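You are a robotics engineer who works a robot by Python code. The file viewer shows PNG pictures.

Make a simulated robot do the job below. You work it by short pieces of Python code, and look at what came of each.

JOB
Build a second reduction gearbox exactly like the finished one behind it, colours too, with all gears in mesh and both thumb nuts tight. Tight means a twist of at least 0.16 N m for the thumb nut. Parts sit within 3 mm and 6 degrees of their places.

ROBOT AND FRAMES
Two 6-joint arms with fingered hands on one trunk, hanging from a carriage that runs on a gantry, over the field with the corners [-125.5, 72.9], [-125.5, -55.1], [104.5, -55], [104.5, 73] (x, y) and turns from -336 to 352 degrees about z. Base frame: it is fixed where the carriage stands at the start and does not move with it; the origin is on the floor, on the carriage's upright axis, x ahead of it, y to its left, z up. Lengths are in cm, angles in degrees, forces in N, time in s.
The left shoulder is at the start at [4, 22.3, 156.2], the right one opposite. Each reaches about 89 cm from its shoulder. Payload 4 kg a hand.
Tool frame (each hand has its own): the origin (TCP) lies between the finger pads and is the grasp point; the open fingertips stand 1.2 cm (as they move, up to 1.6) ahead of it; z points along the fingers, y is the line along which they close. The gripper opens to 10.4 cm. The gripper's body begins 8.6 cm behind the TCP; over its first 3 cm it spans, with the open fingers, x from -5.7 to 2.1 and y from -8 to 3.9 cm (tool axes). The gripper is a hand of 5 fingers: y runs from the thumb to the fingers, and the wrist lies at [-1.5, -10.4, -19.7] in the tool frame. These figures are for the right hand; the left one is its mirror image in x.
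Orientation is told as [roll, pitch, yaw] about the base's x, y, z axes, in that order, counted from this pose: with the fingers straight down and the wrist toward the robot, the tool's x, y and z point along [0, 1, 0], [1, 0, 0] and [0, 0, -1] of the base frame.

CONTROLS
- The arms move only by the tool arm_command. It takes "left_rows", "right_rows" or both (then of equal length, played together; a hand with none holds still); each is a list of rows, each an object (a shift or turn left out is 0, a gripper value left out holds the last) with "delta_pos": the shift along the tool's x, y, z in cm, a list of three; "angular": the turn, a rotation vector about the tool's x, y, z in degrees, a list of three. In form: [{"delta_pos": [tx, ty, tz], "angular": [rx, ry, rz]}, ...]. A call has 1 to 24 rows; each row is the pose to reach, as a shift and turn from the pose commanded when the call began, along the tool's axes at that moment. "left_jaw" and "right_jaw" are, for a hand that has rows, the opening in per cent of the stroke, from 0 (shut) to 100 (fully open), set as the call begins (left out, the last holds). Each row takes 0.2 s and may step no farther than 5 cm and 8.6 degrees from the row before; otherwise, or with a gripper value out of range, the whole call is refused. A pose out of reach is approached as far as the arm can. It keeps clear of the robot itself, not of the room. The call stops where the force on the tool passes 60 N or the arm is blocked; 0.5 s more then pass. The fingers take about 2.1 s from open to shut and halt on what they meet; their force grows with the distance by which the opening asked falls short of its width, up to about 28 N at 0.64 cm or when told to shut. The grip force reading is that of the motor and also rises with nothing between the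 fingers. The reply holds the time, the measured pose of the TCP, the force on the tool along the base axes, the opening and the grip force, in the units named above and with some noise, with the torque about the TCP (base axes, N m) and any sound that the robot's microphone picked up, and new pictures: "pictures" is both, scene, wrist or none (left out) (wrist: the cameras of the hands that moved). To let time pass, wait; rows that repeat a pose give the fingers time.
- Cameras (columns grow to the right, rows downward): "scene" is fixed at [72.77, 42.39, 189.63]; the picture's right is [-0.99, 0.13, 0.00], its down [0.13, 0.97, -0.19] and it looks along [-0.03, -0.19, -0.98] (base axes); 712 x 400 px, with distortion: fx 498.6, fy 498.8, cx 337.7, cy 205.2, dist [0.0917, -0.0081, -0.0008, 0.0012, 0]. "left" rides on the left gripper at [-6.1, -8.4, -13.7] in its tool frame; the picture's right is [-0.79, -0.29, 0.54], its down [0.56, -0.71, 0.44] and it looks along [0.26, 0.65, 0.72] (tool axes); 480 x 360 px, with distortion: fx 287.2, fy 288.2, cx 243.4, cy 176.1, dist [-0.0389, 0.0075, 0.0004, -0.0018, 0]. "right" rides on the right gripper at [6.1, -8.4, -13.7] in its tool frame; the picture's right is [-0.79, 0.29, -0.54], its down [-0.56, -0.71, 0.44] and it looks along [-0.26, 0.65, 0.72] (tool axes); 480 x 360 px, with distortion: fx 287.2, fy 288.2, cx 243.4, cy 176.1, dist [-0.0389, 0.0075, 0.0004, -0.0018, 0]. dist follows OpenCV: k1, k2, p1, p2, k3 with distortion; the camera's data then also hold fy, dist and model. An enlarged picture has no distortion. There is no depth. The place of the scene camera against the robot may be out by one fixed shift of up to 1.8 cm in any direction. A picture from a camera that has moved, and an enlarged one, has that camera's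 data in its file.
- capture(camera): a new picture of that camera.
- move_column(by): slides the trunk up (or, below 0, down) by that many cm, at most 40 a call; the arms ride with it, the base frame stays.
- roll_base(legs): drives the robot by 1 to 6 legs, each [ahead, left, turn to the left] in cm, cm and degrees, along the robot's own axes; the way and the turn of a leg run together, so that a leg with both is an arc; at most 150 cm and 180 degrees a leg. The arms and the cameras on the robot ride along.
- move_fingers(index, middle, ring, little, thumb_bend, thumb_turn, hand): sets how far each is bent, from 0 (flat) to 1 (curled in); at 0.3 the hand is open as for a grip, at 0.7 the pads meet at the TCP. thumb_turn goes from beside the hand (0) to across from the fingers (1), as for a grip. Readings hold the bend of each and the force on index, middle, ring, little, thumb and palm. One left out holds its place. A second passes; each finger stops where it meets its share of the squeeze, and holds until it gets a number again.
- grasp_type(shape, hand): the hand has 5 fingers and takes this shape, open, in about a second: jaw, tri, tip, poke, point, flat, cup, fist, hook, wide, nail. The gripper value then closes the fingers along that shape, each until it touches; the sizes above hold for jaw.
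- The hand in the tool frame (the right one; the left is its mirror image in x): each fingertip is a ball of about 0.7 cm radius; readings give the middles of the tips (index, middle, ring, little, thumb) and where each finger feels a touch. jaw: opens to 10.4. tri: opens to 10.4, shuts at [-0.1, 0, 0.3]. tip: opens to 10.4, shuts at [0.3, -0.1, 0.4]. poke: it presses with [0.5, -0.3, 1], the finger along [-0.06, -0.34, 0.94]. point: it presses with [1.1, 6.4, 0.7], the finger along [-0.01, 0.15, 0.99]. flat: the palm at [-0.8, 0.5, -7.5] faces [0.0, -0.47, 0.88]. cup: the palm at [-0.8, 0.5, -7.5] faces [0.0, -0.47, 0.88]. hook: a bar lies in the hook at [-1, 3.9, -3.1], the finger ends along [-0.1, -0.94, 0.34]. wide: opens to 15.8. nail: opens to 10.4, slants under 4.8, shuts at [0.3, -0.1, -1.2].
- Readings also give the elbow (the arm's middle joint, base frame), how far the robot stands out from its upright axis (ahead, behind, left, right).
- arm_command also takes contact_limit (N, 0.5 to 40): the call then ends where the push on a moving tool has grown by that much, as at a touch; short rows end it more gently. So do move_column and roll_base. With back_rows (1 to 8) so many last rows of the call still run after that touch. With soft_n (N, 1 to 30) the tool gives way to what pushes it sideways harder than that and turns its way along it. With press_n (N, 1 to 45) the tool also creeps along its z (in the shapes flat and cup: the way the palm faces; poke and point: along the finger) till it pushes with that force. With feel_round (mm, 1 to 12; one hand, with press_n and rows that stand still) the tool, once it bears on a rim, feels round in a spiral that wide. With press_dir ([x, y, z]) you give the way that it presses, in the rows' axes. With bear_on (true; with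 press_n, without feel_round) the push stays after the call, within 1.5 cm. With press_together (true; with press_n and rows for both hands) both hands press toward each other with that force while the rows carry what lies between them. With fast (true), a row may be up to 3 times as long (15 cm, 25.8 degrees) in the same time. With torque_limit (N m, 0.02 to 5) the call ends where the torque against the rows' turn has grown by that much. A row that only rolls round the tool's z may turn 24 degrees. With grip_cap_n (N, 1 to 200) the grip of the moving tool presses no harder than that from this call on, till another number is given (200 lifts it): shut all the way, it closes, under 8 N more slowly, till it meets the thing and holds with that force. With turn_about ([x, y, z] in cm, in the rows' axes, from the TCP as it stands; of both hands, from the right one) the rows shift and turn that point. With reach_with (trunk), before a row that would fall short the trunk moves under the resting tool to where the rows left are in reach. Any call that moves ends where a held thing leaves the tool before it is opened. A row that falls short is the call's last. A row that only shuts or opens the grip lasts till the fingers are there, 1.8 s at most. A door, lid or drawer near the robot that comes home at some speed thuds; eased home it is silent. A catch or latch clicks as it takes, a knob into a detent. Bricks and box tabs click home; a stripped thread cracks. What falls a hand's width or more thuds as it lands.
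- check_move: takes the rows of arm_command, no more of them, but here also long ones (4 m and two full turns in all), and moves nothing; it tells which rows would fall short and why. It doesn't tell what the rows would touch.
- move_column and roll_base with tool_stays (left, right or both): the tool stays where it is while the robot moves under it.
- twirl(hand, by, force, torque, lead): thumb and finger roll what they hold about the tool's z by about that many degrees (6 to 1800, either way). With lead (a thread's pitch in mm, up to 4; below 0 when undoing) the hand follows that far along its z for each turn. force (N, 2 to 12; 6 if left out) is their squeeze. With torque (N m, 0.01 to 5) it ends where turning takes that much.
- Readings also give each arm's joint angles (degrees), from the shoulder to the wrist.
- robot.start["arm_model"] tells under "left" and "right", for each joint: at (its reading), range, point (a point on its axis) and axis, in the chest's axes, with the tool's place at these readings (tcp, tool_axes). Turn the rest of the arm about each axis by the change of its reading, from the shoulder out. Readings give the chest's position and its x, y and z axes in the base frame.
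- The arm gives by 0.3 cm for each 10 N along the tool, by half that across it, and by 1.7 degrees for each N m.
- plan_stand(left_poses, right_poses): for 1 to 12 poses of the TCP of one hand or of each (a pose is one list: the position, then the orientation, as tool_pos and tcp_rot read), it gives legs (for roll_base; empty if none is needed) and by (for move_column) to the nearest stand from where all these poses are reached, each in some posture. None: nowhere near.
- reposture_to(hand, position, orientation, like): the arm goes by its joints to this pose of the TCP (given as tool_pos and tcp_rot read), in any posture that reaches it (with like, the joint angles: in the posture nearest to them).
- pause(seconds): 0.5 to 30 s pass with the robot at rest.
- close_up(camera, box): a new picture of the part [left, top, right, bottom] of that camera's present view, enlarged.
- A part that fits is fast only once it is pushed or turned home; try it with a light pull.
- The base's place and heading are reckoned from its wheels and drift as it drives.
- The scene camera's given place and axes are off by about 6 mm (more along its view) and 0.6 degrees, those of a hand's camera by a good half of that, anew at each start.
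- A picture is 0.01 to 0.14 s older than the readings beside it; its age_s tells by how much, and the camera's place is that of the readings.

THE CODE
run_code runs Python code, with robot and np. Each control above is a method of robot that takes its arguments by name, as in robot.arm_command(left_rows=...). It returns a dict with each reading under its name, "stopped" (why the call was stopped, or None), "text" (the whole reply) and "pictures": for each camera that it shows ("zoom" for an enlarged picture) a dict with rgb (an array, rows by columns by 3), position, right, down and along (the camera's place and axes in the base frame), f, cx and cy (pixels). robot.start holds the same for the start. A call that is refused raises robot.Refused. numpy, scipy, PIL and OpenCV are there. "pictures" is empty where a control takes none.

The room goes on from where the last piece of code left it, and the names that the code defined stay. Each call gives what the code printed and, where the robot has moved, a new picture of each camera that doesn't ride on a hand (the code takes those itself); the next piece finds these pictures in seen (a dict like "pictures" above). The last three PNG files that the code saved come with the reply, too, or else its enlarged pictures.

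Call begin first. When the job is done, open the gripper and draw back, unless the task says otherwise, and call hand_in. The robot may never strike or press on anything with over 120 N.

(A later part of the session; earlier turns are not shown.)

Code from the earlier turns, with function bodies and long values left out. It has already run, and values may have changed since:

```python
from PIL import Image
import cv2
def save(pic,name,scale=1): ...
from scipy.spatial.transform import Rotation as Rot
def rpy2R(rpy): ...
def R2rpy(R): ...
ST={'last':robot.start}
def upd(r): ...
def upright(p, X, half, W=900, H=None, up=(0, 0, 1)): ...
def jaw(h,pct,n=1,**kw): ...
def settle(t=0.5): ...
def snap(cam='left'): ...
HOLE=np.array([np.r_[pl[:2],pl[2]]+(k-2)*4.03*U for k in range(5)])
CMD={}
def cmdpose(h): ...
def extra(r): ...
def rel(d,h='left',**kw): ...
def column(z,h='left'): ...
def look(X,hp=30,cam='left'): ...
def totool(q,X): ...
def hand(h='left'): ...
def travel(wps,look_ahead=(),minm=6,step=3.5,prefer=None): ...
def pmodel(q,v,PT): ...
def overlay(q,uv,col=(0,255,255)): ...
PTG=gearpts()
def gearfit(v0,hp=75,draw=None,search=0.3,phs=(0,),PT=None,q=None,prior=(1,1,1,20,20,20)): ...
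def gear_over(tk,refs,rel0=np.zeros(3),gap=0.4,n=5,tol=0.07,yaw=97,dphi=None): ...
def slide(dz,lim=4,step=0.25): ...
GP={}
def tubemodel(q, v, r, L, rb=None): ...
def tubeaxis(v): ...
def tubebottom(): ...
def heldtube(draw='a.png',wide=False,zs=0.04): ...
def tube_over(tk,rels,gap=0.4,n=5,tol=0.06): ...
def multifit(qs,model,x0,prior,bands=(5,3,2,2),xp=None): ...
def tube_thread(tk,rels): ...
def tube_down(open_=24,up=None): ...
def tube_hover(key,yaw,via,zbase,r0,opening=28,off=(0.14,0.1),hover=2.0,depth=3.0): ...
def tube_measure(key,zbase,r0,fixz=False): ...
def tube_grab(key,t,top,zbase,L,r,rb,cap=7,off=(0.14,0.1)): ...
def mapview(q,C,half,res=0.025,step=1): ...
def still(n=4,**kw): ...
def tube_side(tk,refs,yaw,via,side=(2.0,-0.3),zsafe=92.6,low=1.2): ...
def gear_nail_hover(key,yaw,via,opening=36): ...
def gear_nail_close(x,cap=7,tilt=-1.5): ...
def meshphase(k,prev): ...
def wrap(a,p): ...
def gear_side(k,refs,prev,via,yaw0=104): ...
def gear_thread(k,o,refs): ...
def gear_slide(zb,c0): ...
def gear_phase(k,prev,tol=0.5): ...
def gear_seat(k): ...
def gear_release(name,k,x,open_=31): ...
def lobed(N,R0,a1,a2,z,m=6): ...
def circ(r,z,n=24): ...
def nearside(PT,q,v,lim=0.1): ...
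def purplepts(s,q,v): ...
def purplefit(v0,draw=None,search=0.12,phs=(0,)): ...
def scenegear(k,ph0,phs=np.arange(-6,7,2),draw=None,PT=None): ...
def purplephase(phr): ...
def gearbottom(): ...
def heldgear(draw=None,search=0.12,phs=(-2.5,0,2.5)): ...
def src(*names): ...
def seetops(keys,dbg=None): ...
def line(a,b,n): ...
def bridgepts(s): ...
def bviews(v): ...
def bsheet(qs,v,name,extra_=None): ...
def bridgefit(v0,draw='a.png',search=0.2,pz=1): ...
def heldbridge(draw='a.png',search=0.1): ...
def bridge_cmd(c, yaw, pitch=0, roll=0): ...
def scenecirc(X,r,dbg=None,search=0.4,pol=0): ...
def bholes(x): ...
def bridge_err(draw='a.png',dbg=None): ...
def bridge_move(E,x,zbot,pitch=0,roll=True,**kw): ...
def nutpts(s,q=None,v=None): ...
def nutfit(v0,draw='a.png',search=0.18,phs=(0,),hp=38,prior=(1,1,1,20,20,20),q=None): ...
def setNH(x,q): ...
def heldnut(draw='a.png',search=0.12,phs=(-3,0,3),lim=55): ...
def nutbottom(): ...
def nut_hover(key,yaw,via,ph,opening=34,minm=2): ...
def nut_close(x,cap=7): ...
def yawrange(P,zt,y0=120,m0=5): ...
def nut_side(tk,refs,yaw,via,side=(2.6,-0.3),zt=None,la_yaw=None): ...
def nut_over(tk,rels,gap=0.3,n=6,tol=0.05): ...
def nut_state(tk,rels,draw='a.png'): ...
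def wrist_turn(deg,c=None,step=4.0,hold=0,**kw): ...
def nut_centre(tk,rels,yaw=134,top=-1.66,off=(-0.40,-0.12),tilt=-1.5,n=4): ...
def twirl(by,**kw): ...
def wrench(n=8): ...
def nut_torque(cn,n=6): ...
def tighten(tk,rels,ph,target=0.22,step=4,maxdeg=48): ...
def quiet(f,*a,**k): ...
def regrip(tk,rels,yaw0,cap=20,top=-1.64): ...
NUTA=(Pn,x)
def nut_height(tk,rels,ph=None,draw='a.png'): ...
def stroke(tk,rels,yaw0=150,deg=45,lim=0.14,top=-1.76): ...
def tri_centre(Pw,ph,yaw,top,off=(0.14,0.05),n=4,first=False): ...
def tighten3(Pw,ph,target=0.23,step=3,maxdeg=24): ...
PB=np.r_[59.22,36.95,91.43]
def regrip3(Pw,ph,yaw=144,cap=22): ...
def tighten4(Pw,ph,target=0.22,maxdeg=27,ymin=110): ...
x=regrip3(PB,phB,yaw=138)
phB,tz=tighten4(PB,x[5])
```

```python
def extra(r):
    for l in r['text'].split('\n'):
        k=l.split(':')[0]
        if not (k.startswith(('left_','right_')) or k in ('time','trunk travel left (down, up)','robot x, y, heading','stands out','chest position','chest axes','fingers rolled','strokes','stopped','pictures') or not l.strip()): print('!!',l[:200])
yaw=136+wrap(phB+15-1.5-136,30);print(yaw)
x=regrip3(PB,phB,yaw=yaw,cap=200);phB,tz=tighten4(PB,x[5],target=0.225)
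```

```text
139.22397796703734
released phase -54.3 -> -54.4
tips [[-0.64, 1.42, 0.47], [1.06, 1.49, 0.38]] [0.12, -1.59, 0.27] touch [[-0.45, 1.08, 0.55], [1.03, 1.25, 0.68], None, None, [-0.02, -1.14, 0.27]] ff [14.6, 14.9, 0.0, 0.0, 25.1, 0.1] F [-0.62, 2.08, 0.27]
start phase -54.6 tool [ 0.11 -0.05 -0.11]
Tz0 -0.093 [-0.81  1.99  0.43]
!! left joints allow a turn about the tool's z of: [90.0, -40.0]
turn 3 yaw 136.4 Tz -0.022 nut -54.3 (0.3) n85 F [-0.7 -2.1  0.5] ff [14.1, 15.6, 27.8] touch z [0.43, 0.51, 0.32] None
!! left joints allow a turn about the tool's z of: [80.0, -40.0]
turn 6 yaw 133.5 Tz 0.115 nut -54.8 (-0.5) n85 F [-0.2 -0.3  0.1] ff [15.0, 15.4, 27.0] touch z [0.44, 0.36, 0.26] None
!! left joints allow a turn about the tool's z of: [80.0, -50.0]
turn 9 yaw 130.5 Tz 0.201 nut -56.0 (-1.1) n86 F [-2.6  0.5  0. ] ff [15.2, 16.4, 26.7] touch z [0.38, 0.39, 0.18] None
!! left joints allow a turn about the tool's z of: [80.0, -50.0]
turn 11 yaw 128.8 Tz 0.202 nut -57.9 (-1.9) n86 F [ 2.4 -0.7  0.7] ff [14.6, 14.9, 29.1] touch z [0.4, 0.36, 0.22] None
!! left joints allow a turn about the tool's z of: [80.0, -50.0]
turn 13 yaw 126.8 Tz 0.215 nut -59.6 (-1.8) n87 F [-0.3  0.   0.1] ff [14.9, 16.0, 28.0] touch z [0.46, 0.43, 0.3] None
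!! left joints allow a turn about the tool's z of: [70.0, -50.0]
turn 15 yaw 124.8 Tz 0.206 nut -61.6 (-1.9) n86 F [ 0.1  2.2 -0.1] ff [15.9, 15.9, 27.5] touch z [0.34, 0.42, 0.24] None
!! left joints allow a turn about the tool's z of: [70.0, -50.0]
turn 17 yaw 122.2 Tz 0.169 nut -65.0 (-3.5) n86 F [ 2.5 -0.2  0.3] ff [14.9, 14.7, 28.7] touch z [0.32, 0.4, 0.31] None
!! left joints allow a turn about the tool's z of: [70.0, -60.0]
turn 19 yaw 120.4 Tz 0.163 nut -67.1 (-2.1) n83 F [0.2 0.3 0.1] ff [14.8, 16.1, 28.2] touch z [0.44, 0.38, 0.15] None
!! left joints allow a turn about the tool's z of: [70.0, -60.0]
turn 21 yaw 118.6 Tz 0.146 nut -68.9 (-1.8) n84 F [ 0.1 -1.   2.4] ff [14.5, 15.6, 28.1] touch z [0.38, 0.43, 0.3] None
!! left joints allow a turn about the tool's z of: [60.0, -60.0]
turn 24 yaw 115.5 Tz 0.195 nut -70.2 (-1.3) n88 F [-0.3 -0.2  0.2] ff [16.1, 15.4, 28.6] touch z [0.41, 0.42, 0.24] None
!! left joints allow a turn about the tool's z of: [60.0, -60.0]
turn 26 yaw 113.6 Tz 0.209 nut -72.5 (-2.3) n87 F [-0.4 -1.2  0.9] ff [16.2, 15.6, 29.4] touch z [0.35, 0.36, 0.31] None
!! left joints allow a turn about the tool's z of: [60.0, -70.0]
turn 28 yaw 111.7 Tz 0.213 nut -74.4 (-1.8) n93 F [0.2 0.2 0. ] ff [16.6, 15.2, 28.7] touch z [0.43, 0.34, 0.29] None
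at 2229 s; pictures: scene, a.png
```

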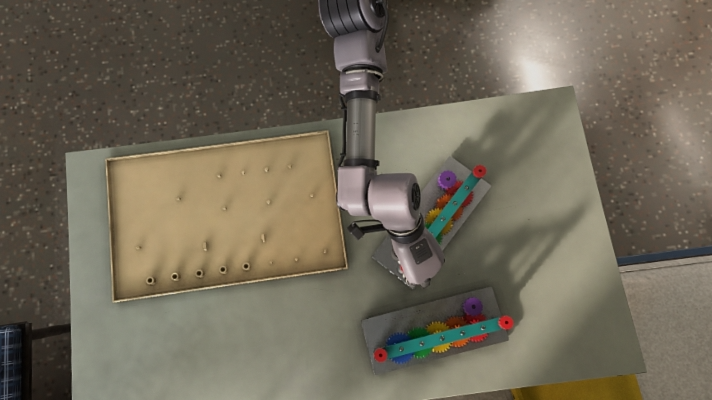

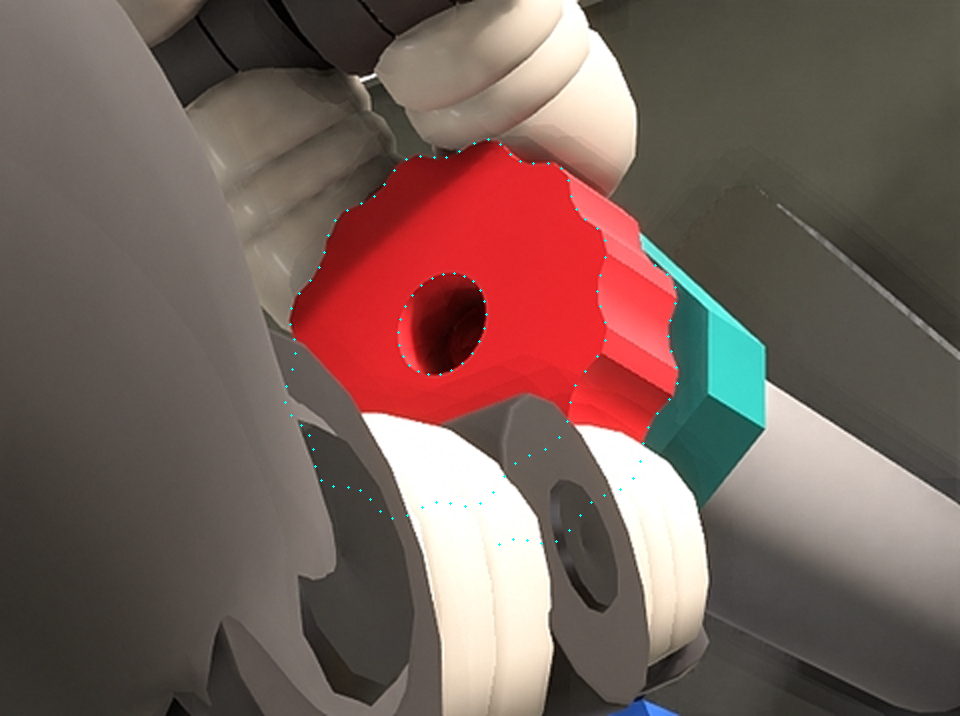

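```python
def extra(r):
    for l in r['text'].split('\n'):
        k=l.split(':')[0]
        if not (k.startswith(('left','right')) or k in ('time','trunk travel left (down, up)','robot x, y, heading','stands out','chest position','chest axes','fingers rolled','strokes','stopped','pictures') or not l.strip()): print('!!',l[:200])
def regrip3(Pw,ph,yaw=144,cap=22,top=-0.1):
    jaw('left',36);settle();x,n,q=quiet(nutfit,np.r_[Pw,0,0,ph],search=0.3,phs=(-4,-2,0,2,4),prior=(1,1,0.002,0.002,0.002,20));print('released phase %.1f -> %.1f'%(ph,x[5]))
    d=ST['last']['left_tcp_rot'][2]%360-yaw
    if abs(d)>2: quiet(wrist_turn,d,c=totool(q,x[:3]),step=6)
    x,q=quiet(tri_centre,Pw,x[5],yaw,top,off=(0.1,0.0),n=4);jaw('left',0,grip_cap_n=cap);settle(2.5);hand();return x
yaw=136+wrap(phB+15-2.5-136,30);print(yaw)
x=regrip3(PB,phB,yaw=yaw,cap=200,top=-0.05);phB,tz=tighten4(PB,x[5],target=0.245,maxdeg=27)
```

```text
148.14483157277698
released phase -74.4 -> -74.0
tips [[-0.64, 1.4, 0.32], [0.97, 1.75, 0.33]] [0.07, -1.51, 0.32] touch [[-0.48, 1.09, 0.43], [1.25, 1.54, 1.0], None, None, [-0.01, -1.07, 0.3]] ff [12.1, 12.8, 0.0, 0.1, 25.9, 0.0] F [2.45, 1.15, 0.07]
start phase -74.0 tool [ 0.2   0.04 -0.02]
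Tz0 -0.222 [2.24 1.61 0.24]
turn 3 yaw 145.4 Tz -0.084 nut -73.6 (0.4) n78 F [ 0.3 -0.7  0.5] ff [11.9, 12.9, 25.5] touch z [0.43, 0.89, 0.31] None
turn 6 yaw 142.4 Tz 0.017 nut -74.3 (-0.7) n75 F [ 0.1 -0.1  0.2] ff [11.8, 13.7, 25.5] touch z [0.4, 0.69, 0.33] None
turn 9 yaw 139.4 Tz 0.131 nut -75.4 (-1.2) n75 F [-0.4 -0.4 -0. ] ff [12.2, 14.4, 26.2] touch z [0.44, 0.35, 0.31] None
turn 12 yaw 136.7 Tz 0.217 nut -77.4 (-2.0) n74 F [ 2.4 -0.2  0. ] ff [13.2, 14.2, 28.1] touch z [0.4, 0.23, 0.29] None
turn 14 yaw 134.8 Tz 0.218 nut -79.3 (-1.8) n75 F [ 0.5 -0.4  0.3] ff [13.8, 14.6, 27.5] touch z [0.48, 0.25, 0.33] None
turn 16 yaw 132.9 Tz 0.230 nut -80.7 (-1.5) n71 F [ 0.2 -2.2  0.6] ff [13.7, 14.9, 27.8] touch z [0.35, 0.25, 0.38] None
turn 18 yaw 130.7 Tz 0.223 nut -82.3 (-1.5) n74 F [ 0.1  0.1 -0. ] ff [13.7, 15.6, 27.0] touch z [0.36, 0.29, 0.35] None
turn 20 yaw 128.9 Tz 0.232 nut -83.3 (-1.0) n73 F [ 0.2 -2.5  0.7] ff [13.1, 16.3, 28.4] touch z [0.29, 0.3, 0.31] None
turn 22 yaw 127.0 Tz 0.246 nut -84.7 (-1.4) n77 F [ 0.2  0.5 -0. ] ff [13.5, 16.4, 26.9] touch z [0.33, 0.33, 0.28] None
turn 24 yaw 124.9 Tz 0.258 nut -87.6 (-2.9) n80 F [ 0.8 -0.6  0.9] ff [12.7, 17.8, 28.6] touch z [0.27, 0.38, 0.34] None
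turn 26 yaw 122.5 Tz 0.121 nut -87.5 (0.1) n76 F [ 2.7 -0.9  0.9] ff [10.5, 15.1, 27.5] touch z [0.32, 0.32, 0.3] None
turn 29 yaw 119.5 Tz 0.135 nut -87.4 (0.1) n73 F [ 2.7 -0.4  0.4] ff [9.8, 15.8, 27.4] touch z [0.3, 0.37, 0.29] None
at 2303 s; pictures: scene, a.png
```

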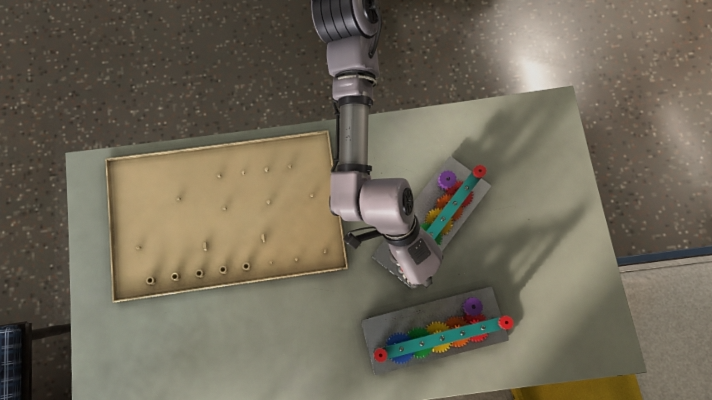

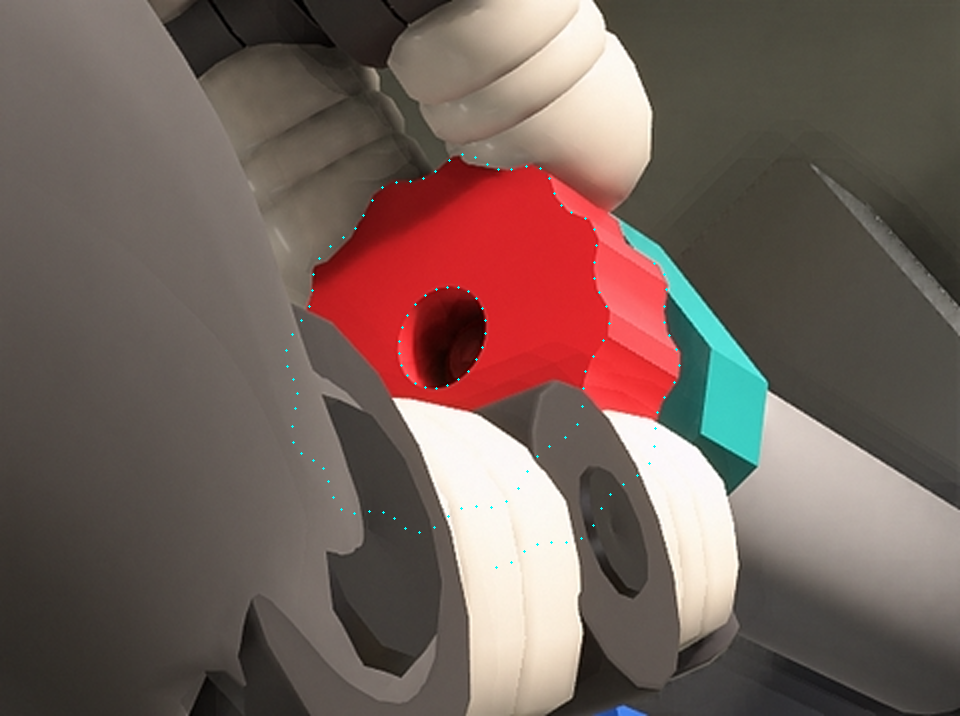

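```python
r=jaw('left',38);extra(r);settle();x,n,q=nutfit(np.r_[PB,0,0,phB],search=0.3,phs=(-4,-2,0,2,4),prior=(1,1,0.002,0.002,0.002,20));phB=x[5]
r=rel([0,0,4.5],step=0.6,contact_limit=4);column(147)
PA=np.r_[41.62,19.77,91.45];phA=NUTA[1][5];yaw=146+wrap(phA+15-2-146,30);print(phA,yaw)
travel([([50,27,96],[0,0,132]),(np.r_[PA[:2],96],[0,0,yaw])],[(PA,[0,0,yaw]),(PA,[0,0,yaw-35])])
x,q=quiet(tri_centre,PA,phA,yaw,1.6,off=(0.1,0.0),first=True,n=2);x,q=tri_centre(PA,phA,yaw,-0.06,off=(0.1,0.0));hand()
F0,T0,s=wrench(16);print(F0,T0.round(3).tolist())
jaw('left',0,grip_cap_n=200);settle(2.5);hand();phA,tz=tighten4(PA,x[5],target=0.235,maxdeg=30,ymin=118)
```

```text
nut [ 59.33  36.82  91.43   0.     0.   -86.66] n 112 tool c [ 0.2  -0.08 -0.03] axis [-0.    0.01  1.  ]
left pos [59.32, 36.9, 95.99] rot [0.0, 0.4, 119.2] F [0.2, 0.3, 1.2] w 4.05 g 0.1 ff [0.0, 0.0, 0.1, 0.0, 0.0, 0.0] stop None
-4.631803619719979 158.36819638028
left pos [41.79, 19.65, 96.0] rot [-0.3, 0.2, 158.3] F [0.6, -0.3, -0.5] w 4.05 g 0.0 ff [0.0, 0.0, 0.0, 0.0, 0.0, 0.1] stop None
 nut [41.6  19.86 91.45  0.    0.   -4.8 ] n 118 tool c [0.06 0.   1.6 ] axis [0. 0. 1.]
 nut [41.64 19.8  91.37  0.    0.   -5.  ] n 108 tool c [ 0.17 -0.   -0.14] axis [-0.01 -0.    1.  ]
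tips [[-0.84, 2.75, 0.36], [1.04, 2.71, 0.32]] [-0.02, -2.76, 0.35] touch None ff [0.0, 0.0, 0.0, 0.1, 0.0, 0.0] F [-0.15, 0.1, 0.17]
[-0.09 -0.05 -0.12] [0.001, -0.003, -0.009]
tips [[-0.65, 1.4, 0.41], [0.97, 1.68, 0.42]] [0.0, -1.66, 0.25] touch [[-0.35, 1.12, 0.42], [0.71, 1.46, 0.91], None, None, [-0.06, -1.11, 0.32]] ff [8.9, 9.3, 0.0, 0.0, 17.9, 0.0] F [0.33, 0.55, 0.27]
start phase -5.0 tool [ 0.17 -0.05 -0.21]
Tz0 -0.019 [0.68 0.67 0.12]
turn 3 yaw 155.8 Tz 0.016 nut -4.9 (0.1) n84 F [-0.7  0.4 -0.1] ff [7.6, 10.6, 16.8] touch z [0.41, 1.01, 0.3] None
turn 6 yaw 152.7 Tz 0.094 nut -5.2 (-0.3) n79 F [1.5 0.1 0. ] ff [10.4, 15.4, 26.4] touch z [0.37, 0.81, 0.2] None
turn 9 yaw 149.9 Tz 0.184 nut -5.6 (-0.4) n82 F [ 1.3 -2.  -0.1] ff [9.5, 15.9, 26.8] touch z [0.41, 0.81, 0.23] None
turn 11 yaw 147.9 Tz 0.169 nut -9.2 (-3.6) n87 F [ 1.7  1.  -3.1] ff [10.1, 15.6, 26.4] touch z [0.41, 0.7, 0.18] None
turn 13 yaw 145.2 Tz 0.117 nut -9.8 (-0.6) n73 F [ 1.9 -1.5 -1.7] ff [9.9, 12.1, 24.6] touch z [0.36, 0.88, 0.2] None
turn 16 yaw 142.4 Tz -0.037 nut -9.5 (0.2) n69 F [ 3.5  0.6 -0.4] ff [9.3, 12.4, 22.9] touch z [0.3, 0.9, 0.18] None
turn 19 yaw 139.8 Tz 0.007 nut -10.0 (-0.4) n56 F [ 2.9  0.2 -0.1] ff [10.1, 13.3, 24.7] touch z [0.21, 0.28, 0.12] None
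turn 22 yaw 136.7 Tz 0.043 nut -10.0 (-0.1) n55 F [ 5.  -0.7  0.2] ff [10.4, 13.8, 26.5] touch z [0.42, 0.3, 0.22] None
turn 25 yaw 133.9 Tz 0.148 nut -10.0 (0.0) n49 F [ 3.6 -0.2  0.5] ff [10.3, 15.9, 27.5] touch z [0.45, 0.33, 0.17] None
turn 28 yaw 131.2 Tz 0.184 nut -11.5 (-1.5) n51 F [4.2 0.3 0.1] ff [8.2, 18.6, 29.3] touch z [0.33, 0.33, 0.19] None
turn 30 yaw 128.7 Tz 0.181 nut -13.0 (-1.4) n52 F [ 7.2 -1.2  0.5] ff [8.1, 20.2, 30.4] touch z [0.39, 0.21, 0.2] None
at 2387 s; pictures: scene, a.png
```

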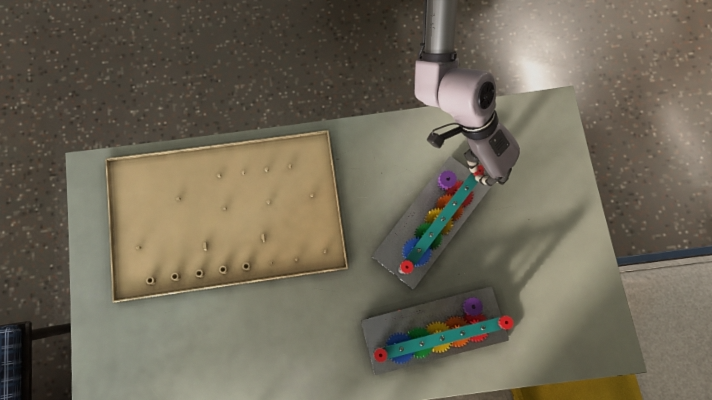

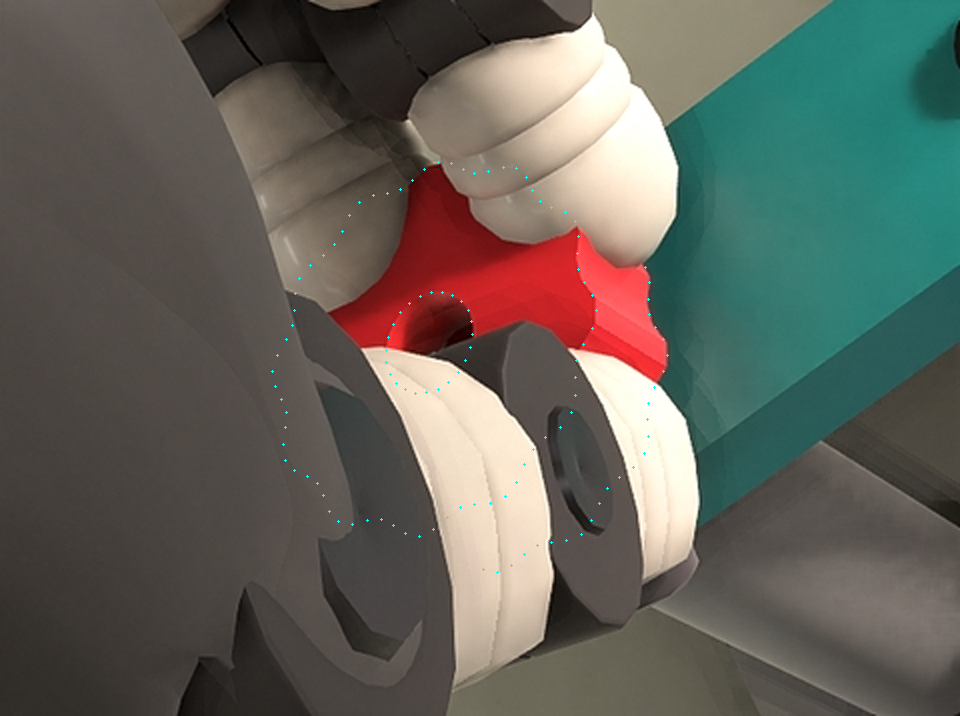

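```python
def tighten5(Pw,ph,target=0.235,maxdeg=27,ymin=110,top=-0.05):
    x,n,q=quiet(nutfit,np.r_[Pw,0,0,ph],search=0.3,phs=(-4,-2,0,2,4),prior=(1,1,0.1,0.002,0.002,20));print('start phase %.1f'%x[5],'tool',totool(q,x[:3]));ph=x[5]
    tot=0;tz,F=nut_torque(totool(q,x[:3]-[0,0,0.45]));print('Tz0 %.3f'%tz,F);run=[];stuck=0
    while tot<maxdeg and ST['last']['left_tcp_rot'][2]%360>ymin:
        st=3 if tz<0.15 else 2;t=totool(q,x[:3]);cn=t+[0,0,0.45]
        p,R=cmdpose('left');ax=R.T@np.array([0,0,-1.]);d=R.T@np.r_[np.clip(F[:2]*0.012,-0.06,0.06),0]+[0,0,np.clip(0.5*(t[2]-top),-0.06,0.06)]
        r=upd(robot.arm_command(left_rows=[dict(delta_pos=(d*(i+1)/4).tolist(),angular=(ax*st*(i+1)/4).tolist()) for i in range(4)],turn_about=[float(a) for a in cn],torque_limit=0.2));CMD['left']=None;extra(r);tot+=st
        tz,F=nut_torque(cn,8);x,n,q=quiet(nutfit,np.r_[Pw,0,0,ph-st*0.6],search=0.18,phs=(-4,-2,0,2,4),prior=(1,1,0.1,0.002,0.002,20));dph=x[5]-ph;ph=x[5];L=ST['last']
        print('turn',tot,'yaw %.1f'%L['left_tcp_rot'][2],'Tz %.3f'%tz,'nut %.1f (%.1f) n%d'%(ph,dph,n),'top %.2f'%totool(q,x[:3])[2],'F',F.round(1),'ff',[L['left_finger forces'][i] for i in (0,1,4)],'touch z',[None if t is None else t[2] for t in [L['left_touch'][i] for i in (0,1,4)]],r['stopped'])
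        run.append(tz)
        if (len(run)>=3 and min(run[-3:])>=target-0.012) or tz>=target+0.05 or r['stopped'] or np.linalg.norm(F)>9 or (max(run)>0.18 and tz<max(run)-0.09 and dph>-0.5): break
    return ph,tz
yaw=140+wrap(phA+15-3-140,30);print(yaw)
x=regrip3(PA,phA,yaw=yaw,cap=200,top=-0.03);phA,tz=tighten5(PA,x[5],target=0.24,maxdeg=30,ymin=118)
```

```text
149.04487611754433
released phase -13.0 -> -13.4
tips [[-0.7, 1.38, 0.36], [1.01, 1.52, 0.44]] [0.04, -1.67, 0.2] touch [[-0.52, 1.01, 0.37], [0.73, 1.18, 0.91], None, None, [-0.01, -1.22, 0.22]] ff [15.4, 13.0, 0.0, 0.0, 25.4, 0.1] F [-1.0, 1.9, 0.25]
start phase -13.5 tool [ 0.08 -0.09 -0.07]
Tz0 -0.013 [-0.89  1.98 -0.01]
turn 3 yaw 146.4 Tz 0.005 nut -13.5 (0.0) n83 top -0.06 F [-2.1  3.6  0. ] ff [16.0, 13.7, 25.1] touch z [0.55, 0.88, 0.12] None
turn 6 yaw 143.6 Tz 0.111 nut -14.0 (-0.5) n85 top -0.09 F [-1.8 -0.1  2. ] ff [14.5, 14.7, 26.4] touch z [0.45, 0.84, 0.23] None
turn 9 yaw 140.6 Tz 0.161 nut -15.4 (-1.4) n87 top -0.05 F [-0.   0.3  0.1] ff [13.4, 14.0, 26.5] touch z [0.56, 0.6, 0.21] None
turn 11 yaw 138.6 Tz 0.191 nut -17.4 (-2.0) n82 top -0.05 F [ 0.5 -0.1  0.2] ff [13.7, 14.1, 27.0] touch z [0.44, 0.54, 0.27] None
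turn 13 yaw 137.0 Tz 0.223 nut -17.8 (-0.4) n80 top -0.05 F [0.1 2.1 0. ] ff [15.6, 13.7, 26.5] touch z [0.53, 0.41, 0.21] None
turn 15 yaw 134.8 Tz 0.235 nut -20.3 (-2.5) n82 top -0.06 F [0.2 0.2 0.2] ff [15.0, 14.0, 27.4] touch z [0.38, 0.31, 0.35] None
turn 17 yaw 132.8 Tz 0.258 nut -23.9 (-3.6) n85 top -0.08 F [-2.2  0.2  0.1] ff [14.5, 15.5, 26.6] touch z [0.42, 0.34, 0.22] None
turn 19 yaw 130.5 Tz 0.175 nut -25.4 (-1.4) n85 top -0.08 F [-0.2 -0.2  0. ] ff [15.3, 12.9, 26.0] touch z [0.42, 0.33, 0.29] None
turn 21 yaw 128.6 Tz 0.201 nut -25.4 (-0.1) n84 top -0.09 F [ 0.2 -0.2  0.1] ff [15.8, 13.9, 27.6] touch z [0.38, 0.4, 0.26] None
turn 23 yaw 126.6 Tz 0.198 nut -29.1 (-3.7) n85 top -0.08 F [ 0.1 -0.9  0.5] ff [15.0, 14.2, 27.7] touch z [0.36, 0.35, 0.1] None
turn 25 yaw 124.7 Tz 0.099 nut -29.3 (-0.2) n77 top 0.03 F [-1.9  0.5 -0. ] ff [18.4, 14.0, 25.6] touch z [0.59, 0.45, 0.24] None
at 2456 s; pictures: scene, a.png
```

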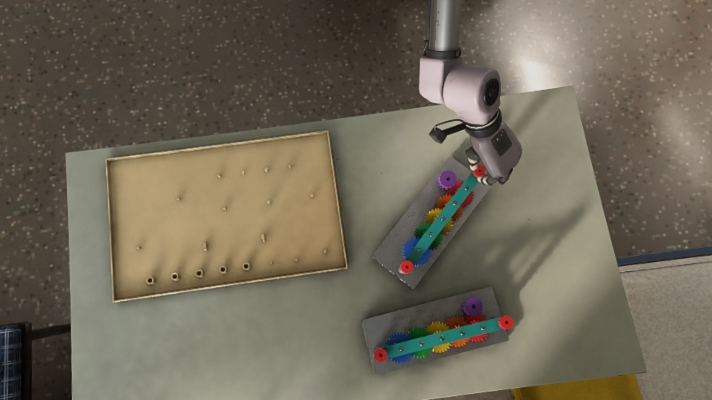

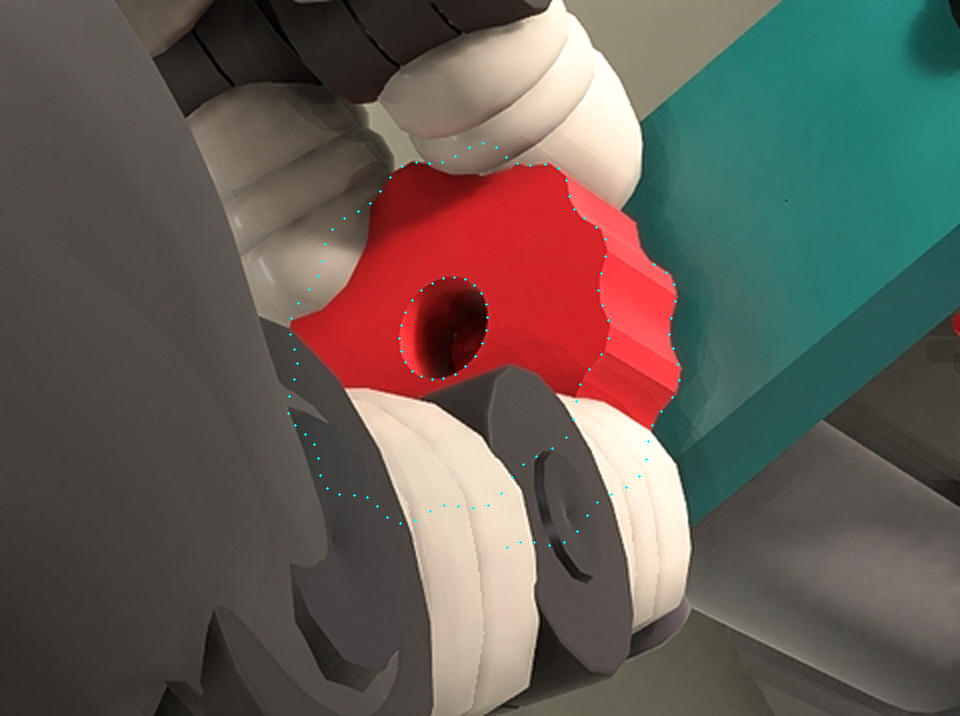

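```python
r=jaw('left',40);extra(r);settle();x,n,q=nutfit(np.r_[PA,0,0,phA],search=0.3,phs=(-4,-2,0,2,4),prior=(1,1,0.002,0.002,0.002,20));print(phA,x[5]);phA=x[5];hand()
r=rel([0,0,5],step=0.6,contact_limit=4)
travel([([52,20,97],[0,0,134]),([57,19,94],[0,0,134])]);settle();save(snap(),'a.png',2)
q=look([50.4,28.3,87.5],120);save(q,'b.png',2)
```

```text
nut [ 41.53  19.82  91.45   0.     0.   -29.62] n 108 tool c [ 0.19 -0.01  0.12] axis [-0. -0.  1.]
-29.33510825461199 -29.6184929718887
tips [[-0.76, 2.73, 0.38], [1.03, 2.79, 0.41]] [0.06, -2.95, 0.22] touch None ff [0.1, 0.1, 0.1, 0.0, 0.0, 0.0] F [0.07, 0.02, -0.01]
left pos [41.59, 19.7, 96.34] rot [0.2, -0.1, 124.1] F [-0.2, 0.5, 0.2] w 4.1 g 0.1 ff [0.0, 0.1, 0.0, 0.0, 0.0, 0.1] stop None
left pos [57.14, 19.14, 93.92] rot [0.0, 0.0, 134.1] F [-0.2, -0.6, -0.3] w 4.09 g 0.0 ff [0.0, 0.1, 0.0, 0.1, 0.0, 0.0] stop None
at 2463 s; pictures: scene, a.png, b.png
```

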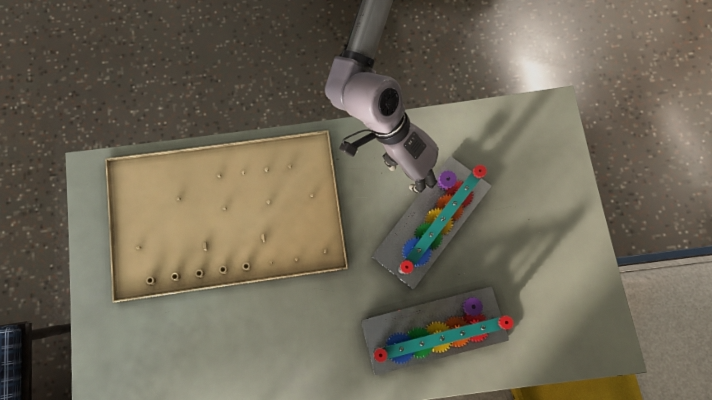

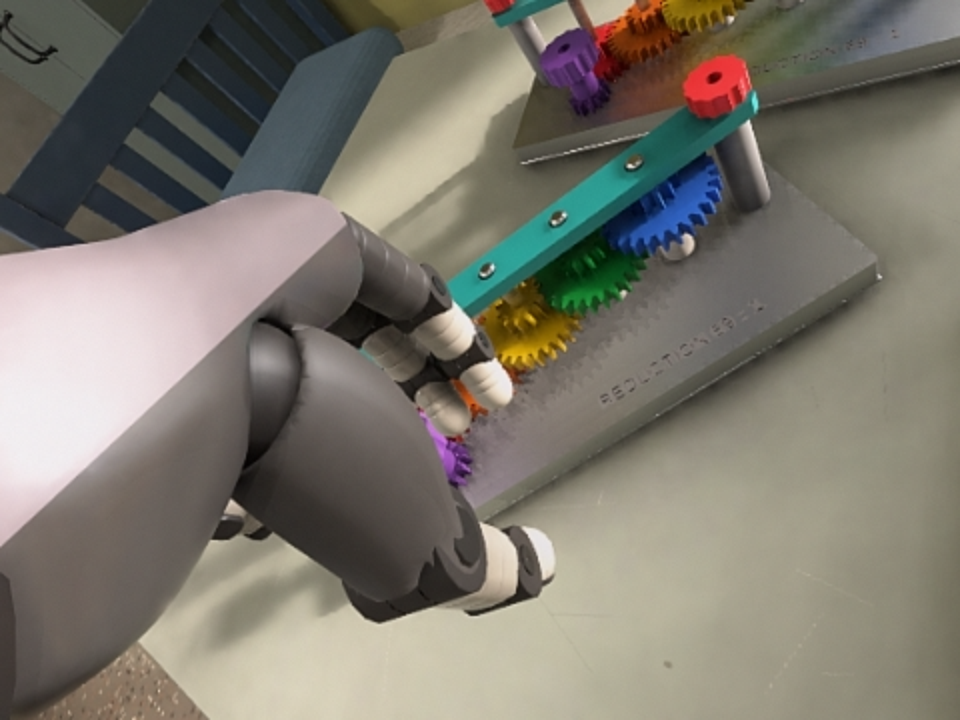

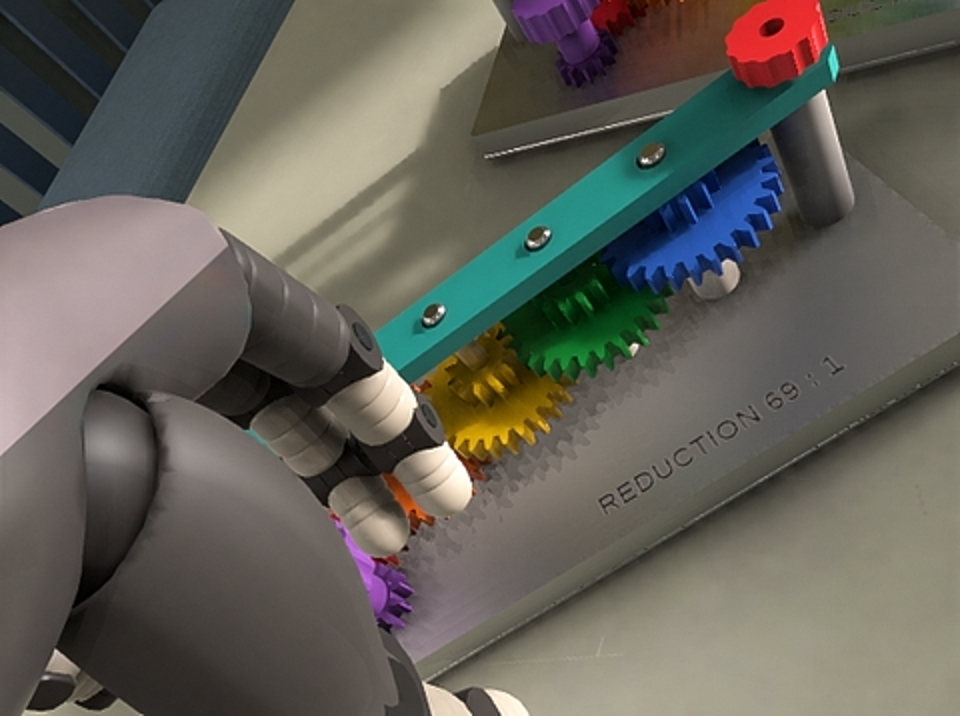

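```python
travel([([58,13,92],[0,0,150]),([56,9,87],[0,0,165])],minm=4);settle();save(snap(),'a.png',2)
out=[]
for nm,k in (('red',0),('orange',1),('yellow',2),('green',3),('blue',4)):
    v=np.r_[HOLE[k][:2],84.03+0.9*k+1.65,0,0,GP[nm][5]];q=look(v[:3]+[0,0,0.3],44)
    x,n,q=gearfit(v,q=q,search=0.18,phs=(-4,-2,0,2,4),prior=(0.1,0.1,0.3,0.002,0.002,20));out.append(cv2.resize(overlay(q,pmodel(q,x,PTG)[0][::2]),(640,480),interpolation=cv2.INTER_AREA));print(nm,'expected top',round(v[2],2),'phase was',round(GP[nm][5],1))
q=look([47.45,19.8,86.3],50);out.append(cv2.resize(q['rgb'],(640,480),interpolation=cv2.INTER_CUBIC))
Image.fromarray(np.vstack([np.hstack(out[:3]),np.hstack(out[3:])])).save('b.png')
Image.fromarray(np.hstack([cv2.resize(upright(look(P_-[0,0,1],26)) if False else look(P_-[0,0,1],26)['rgb'],(800,600),interpolation=cv2.INTER_CUBIC) for P_ in (PA,PB)])).save('c.png')
```

```text
left pos [55.8, 8.88, 86.98] rot [-0.1, 0.2, 165.1] F [-0.2, 0.0, -0.2] w 4.09 g 0.1 ff [0.1, 0.0, 0.1, 0.0, 0.0, 0.1] stop None
 gear [ 44.44  22.79  85.53   0.     0.   129.51] n 143 tool c [-10.46  14.57   1.35] axis [0. 0. 1.]
red expected top 85.68 phase was 130.2
 gear [47.39 25.59 86.48  0.    0.   54.41] n 255 tool c [-13.92  12.44   0.42] axis [0. 0. 1.]
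orange expected top 86.58 phase was 54.3
Traceback (most recent call last):
  File "code198", line 4, in <module>
    v=np.r_[HOLE[k][:2],84.03+0.9*k+1.65,0,0,GP[nm][5]];q=look(v[:3]+[0,0,0.3],44)
                                                          ~~~~^^^^^^^^^^^^^^^^^^^^
  File "code36", line 45, in look
    p=corr(snap());z=zoombox(cam,p,X,hp);return corr(z)
                                                ~~~~^^^
  File "code26", line 7, in corr
    if p.get('cal') or 'tcp' not in p: return p
       ^^^^^
AttributeError: 'NoneType' object has no attribute 'get'
at 2465 s; pictures: scene, a.png
```

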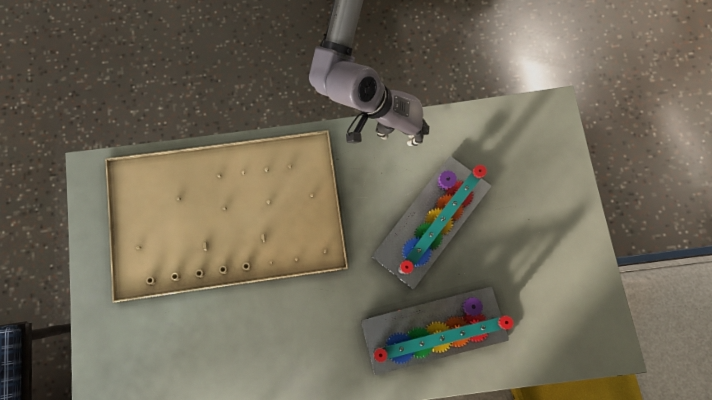

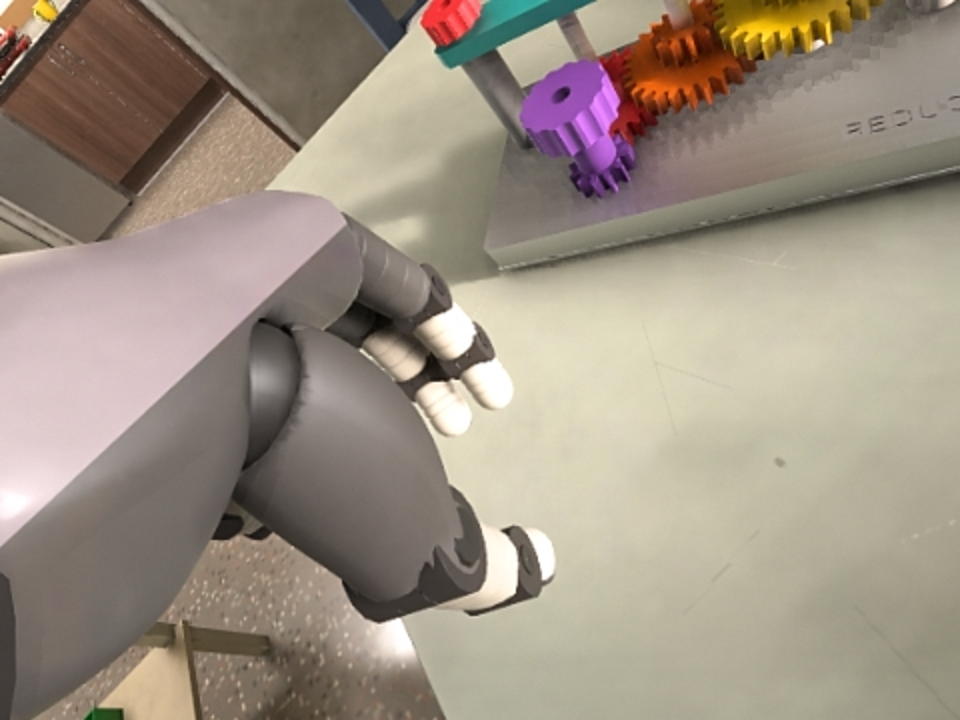

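```python
Rv=rpy2R([0,0,158])@Rot.from_rotvec(np.radians([-22,0,0])).as_matrix()
travel([([57,12,89],R2rpy(Rv))],minm=4);settle();save(snap(),'a.png',2)
out=[]
for nm,k in (('red',0),('orange',1),('yellow',2),('green',3),('blue',4)):
    v=np.r_[HOLE[k][:2],84.03+0.9*k+1.65,0,0,GP[nm][5]]
    try: q=look(v[:3]+[0,0,0.3],44)
    except AttributeError: print(nm,'out');out.append(np.zeros((480,640,3),np.uint8));continue
    x,n,q=gearfit(v,q=q,search=0.18,phs=(-4,-2,0,2,4),prior=(0.1,0.1,0.3,0.002,0.002,20));out.append(cv2.resize(overlay(q,pmodel(q,x,PTG)[0][::2]),(640,480),interpolation=cv2.INTER_AREA));print(nm,'expected top',round(v[2],2),'phase was',round(GP[nm][5],1))
q=look([47.45,19.8,86.3],50);out.append(cv2.resize(q['rgb'],(640,480),interpolation=cv2.INTER_CUBIC))
Image.fromarray(np.vstack([np.hstack(out[:3]),np.hstack(out[3:])])).save('b.png')
Is=[]
for P_ in (PA,PB):
    try: Is.append(cv2.resize(look(P_-[0,0,1],26)['rgb'],(800,600),interpolation=cv2.INTER_CUBIC))
    except AttributeError: pass
Image.fromarray(np.hstack(Is)).save('c.png')
```

```text
left pos [57.22, 12.08, 89.04] rot [0.3, -22.1, 158.0] F [0.1, -0.7, 1.0] w 4.09 g 0.2 ff [0.0, 0.0, 0.0, 0.1, 0.1, 0.0] stop None
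 gear [ 44.45  22.78  85.59   0.     0.   129.4 ] n 168 tool c [-5.18 13.36  9.12] axis [-0.   -0.38  0.93]
red expected top 85.68 phase was 130.2
 gear [47.39 25.58 86.51  0.    0.   54.55] n 275 tool c [-8.87 12.15  7.63] axis [-0.   -0.38  0.93]
orange expected top 86.58 phase was 54.3
 gear [50.36 28.35 87.42  0.    0.   18.54] n 265 tool c [-12.55  10.92   6.13] axis [-0.   -0.38  0.93]
yellow expected top 87.48 phase was 19.0
 gear [53.27 31.17 88.3   0.    0.   72.88] n 269 tool c [-16.25   9.74   4.69] axis [-0.   -0.38  0.93]
green expected top 88.38 phase was 74.7
blue out
at 2467 s; pictures: scene, a.png, b.png, c.png
```

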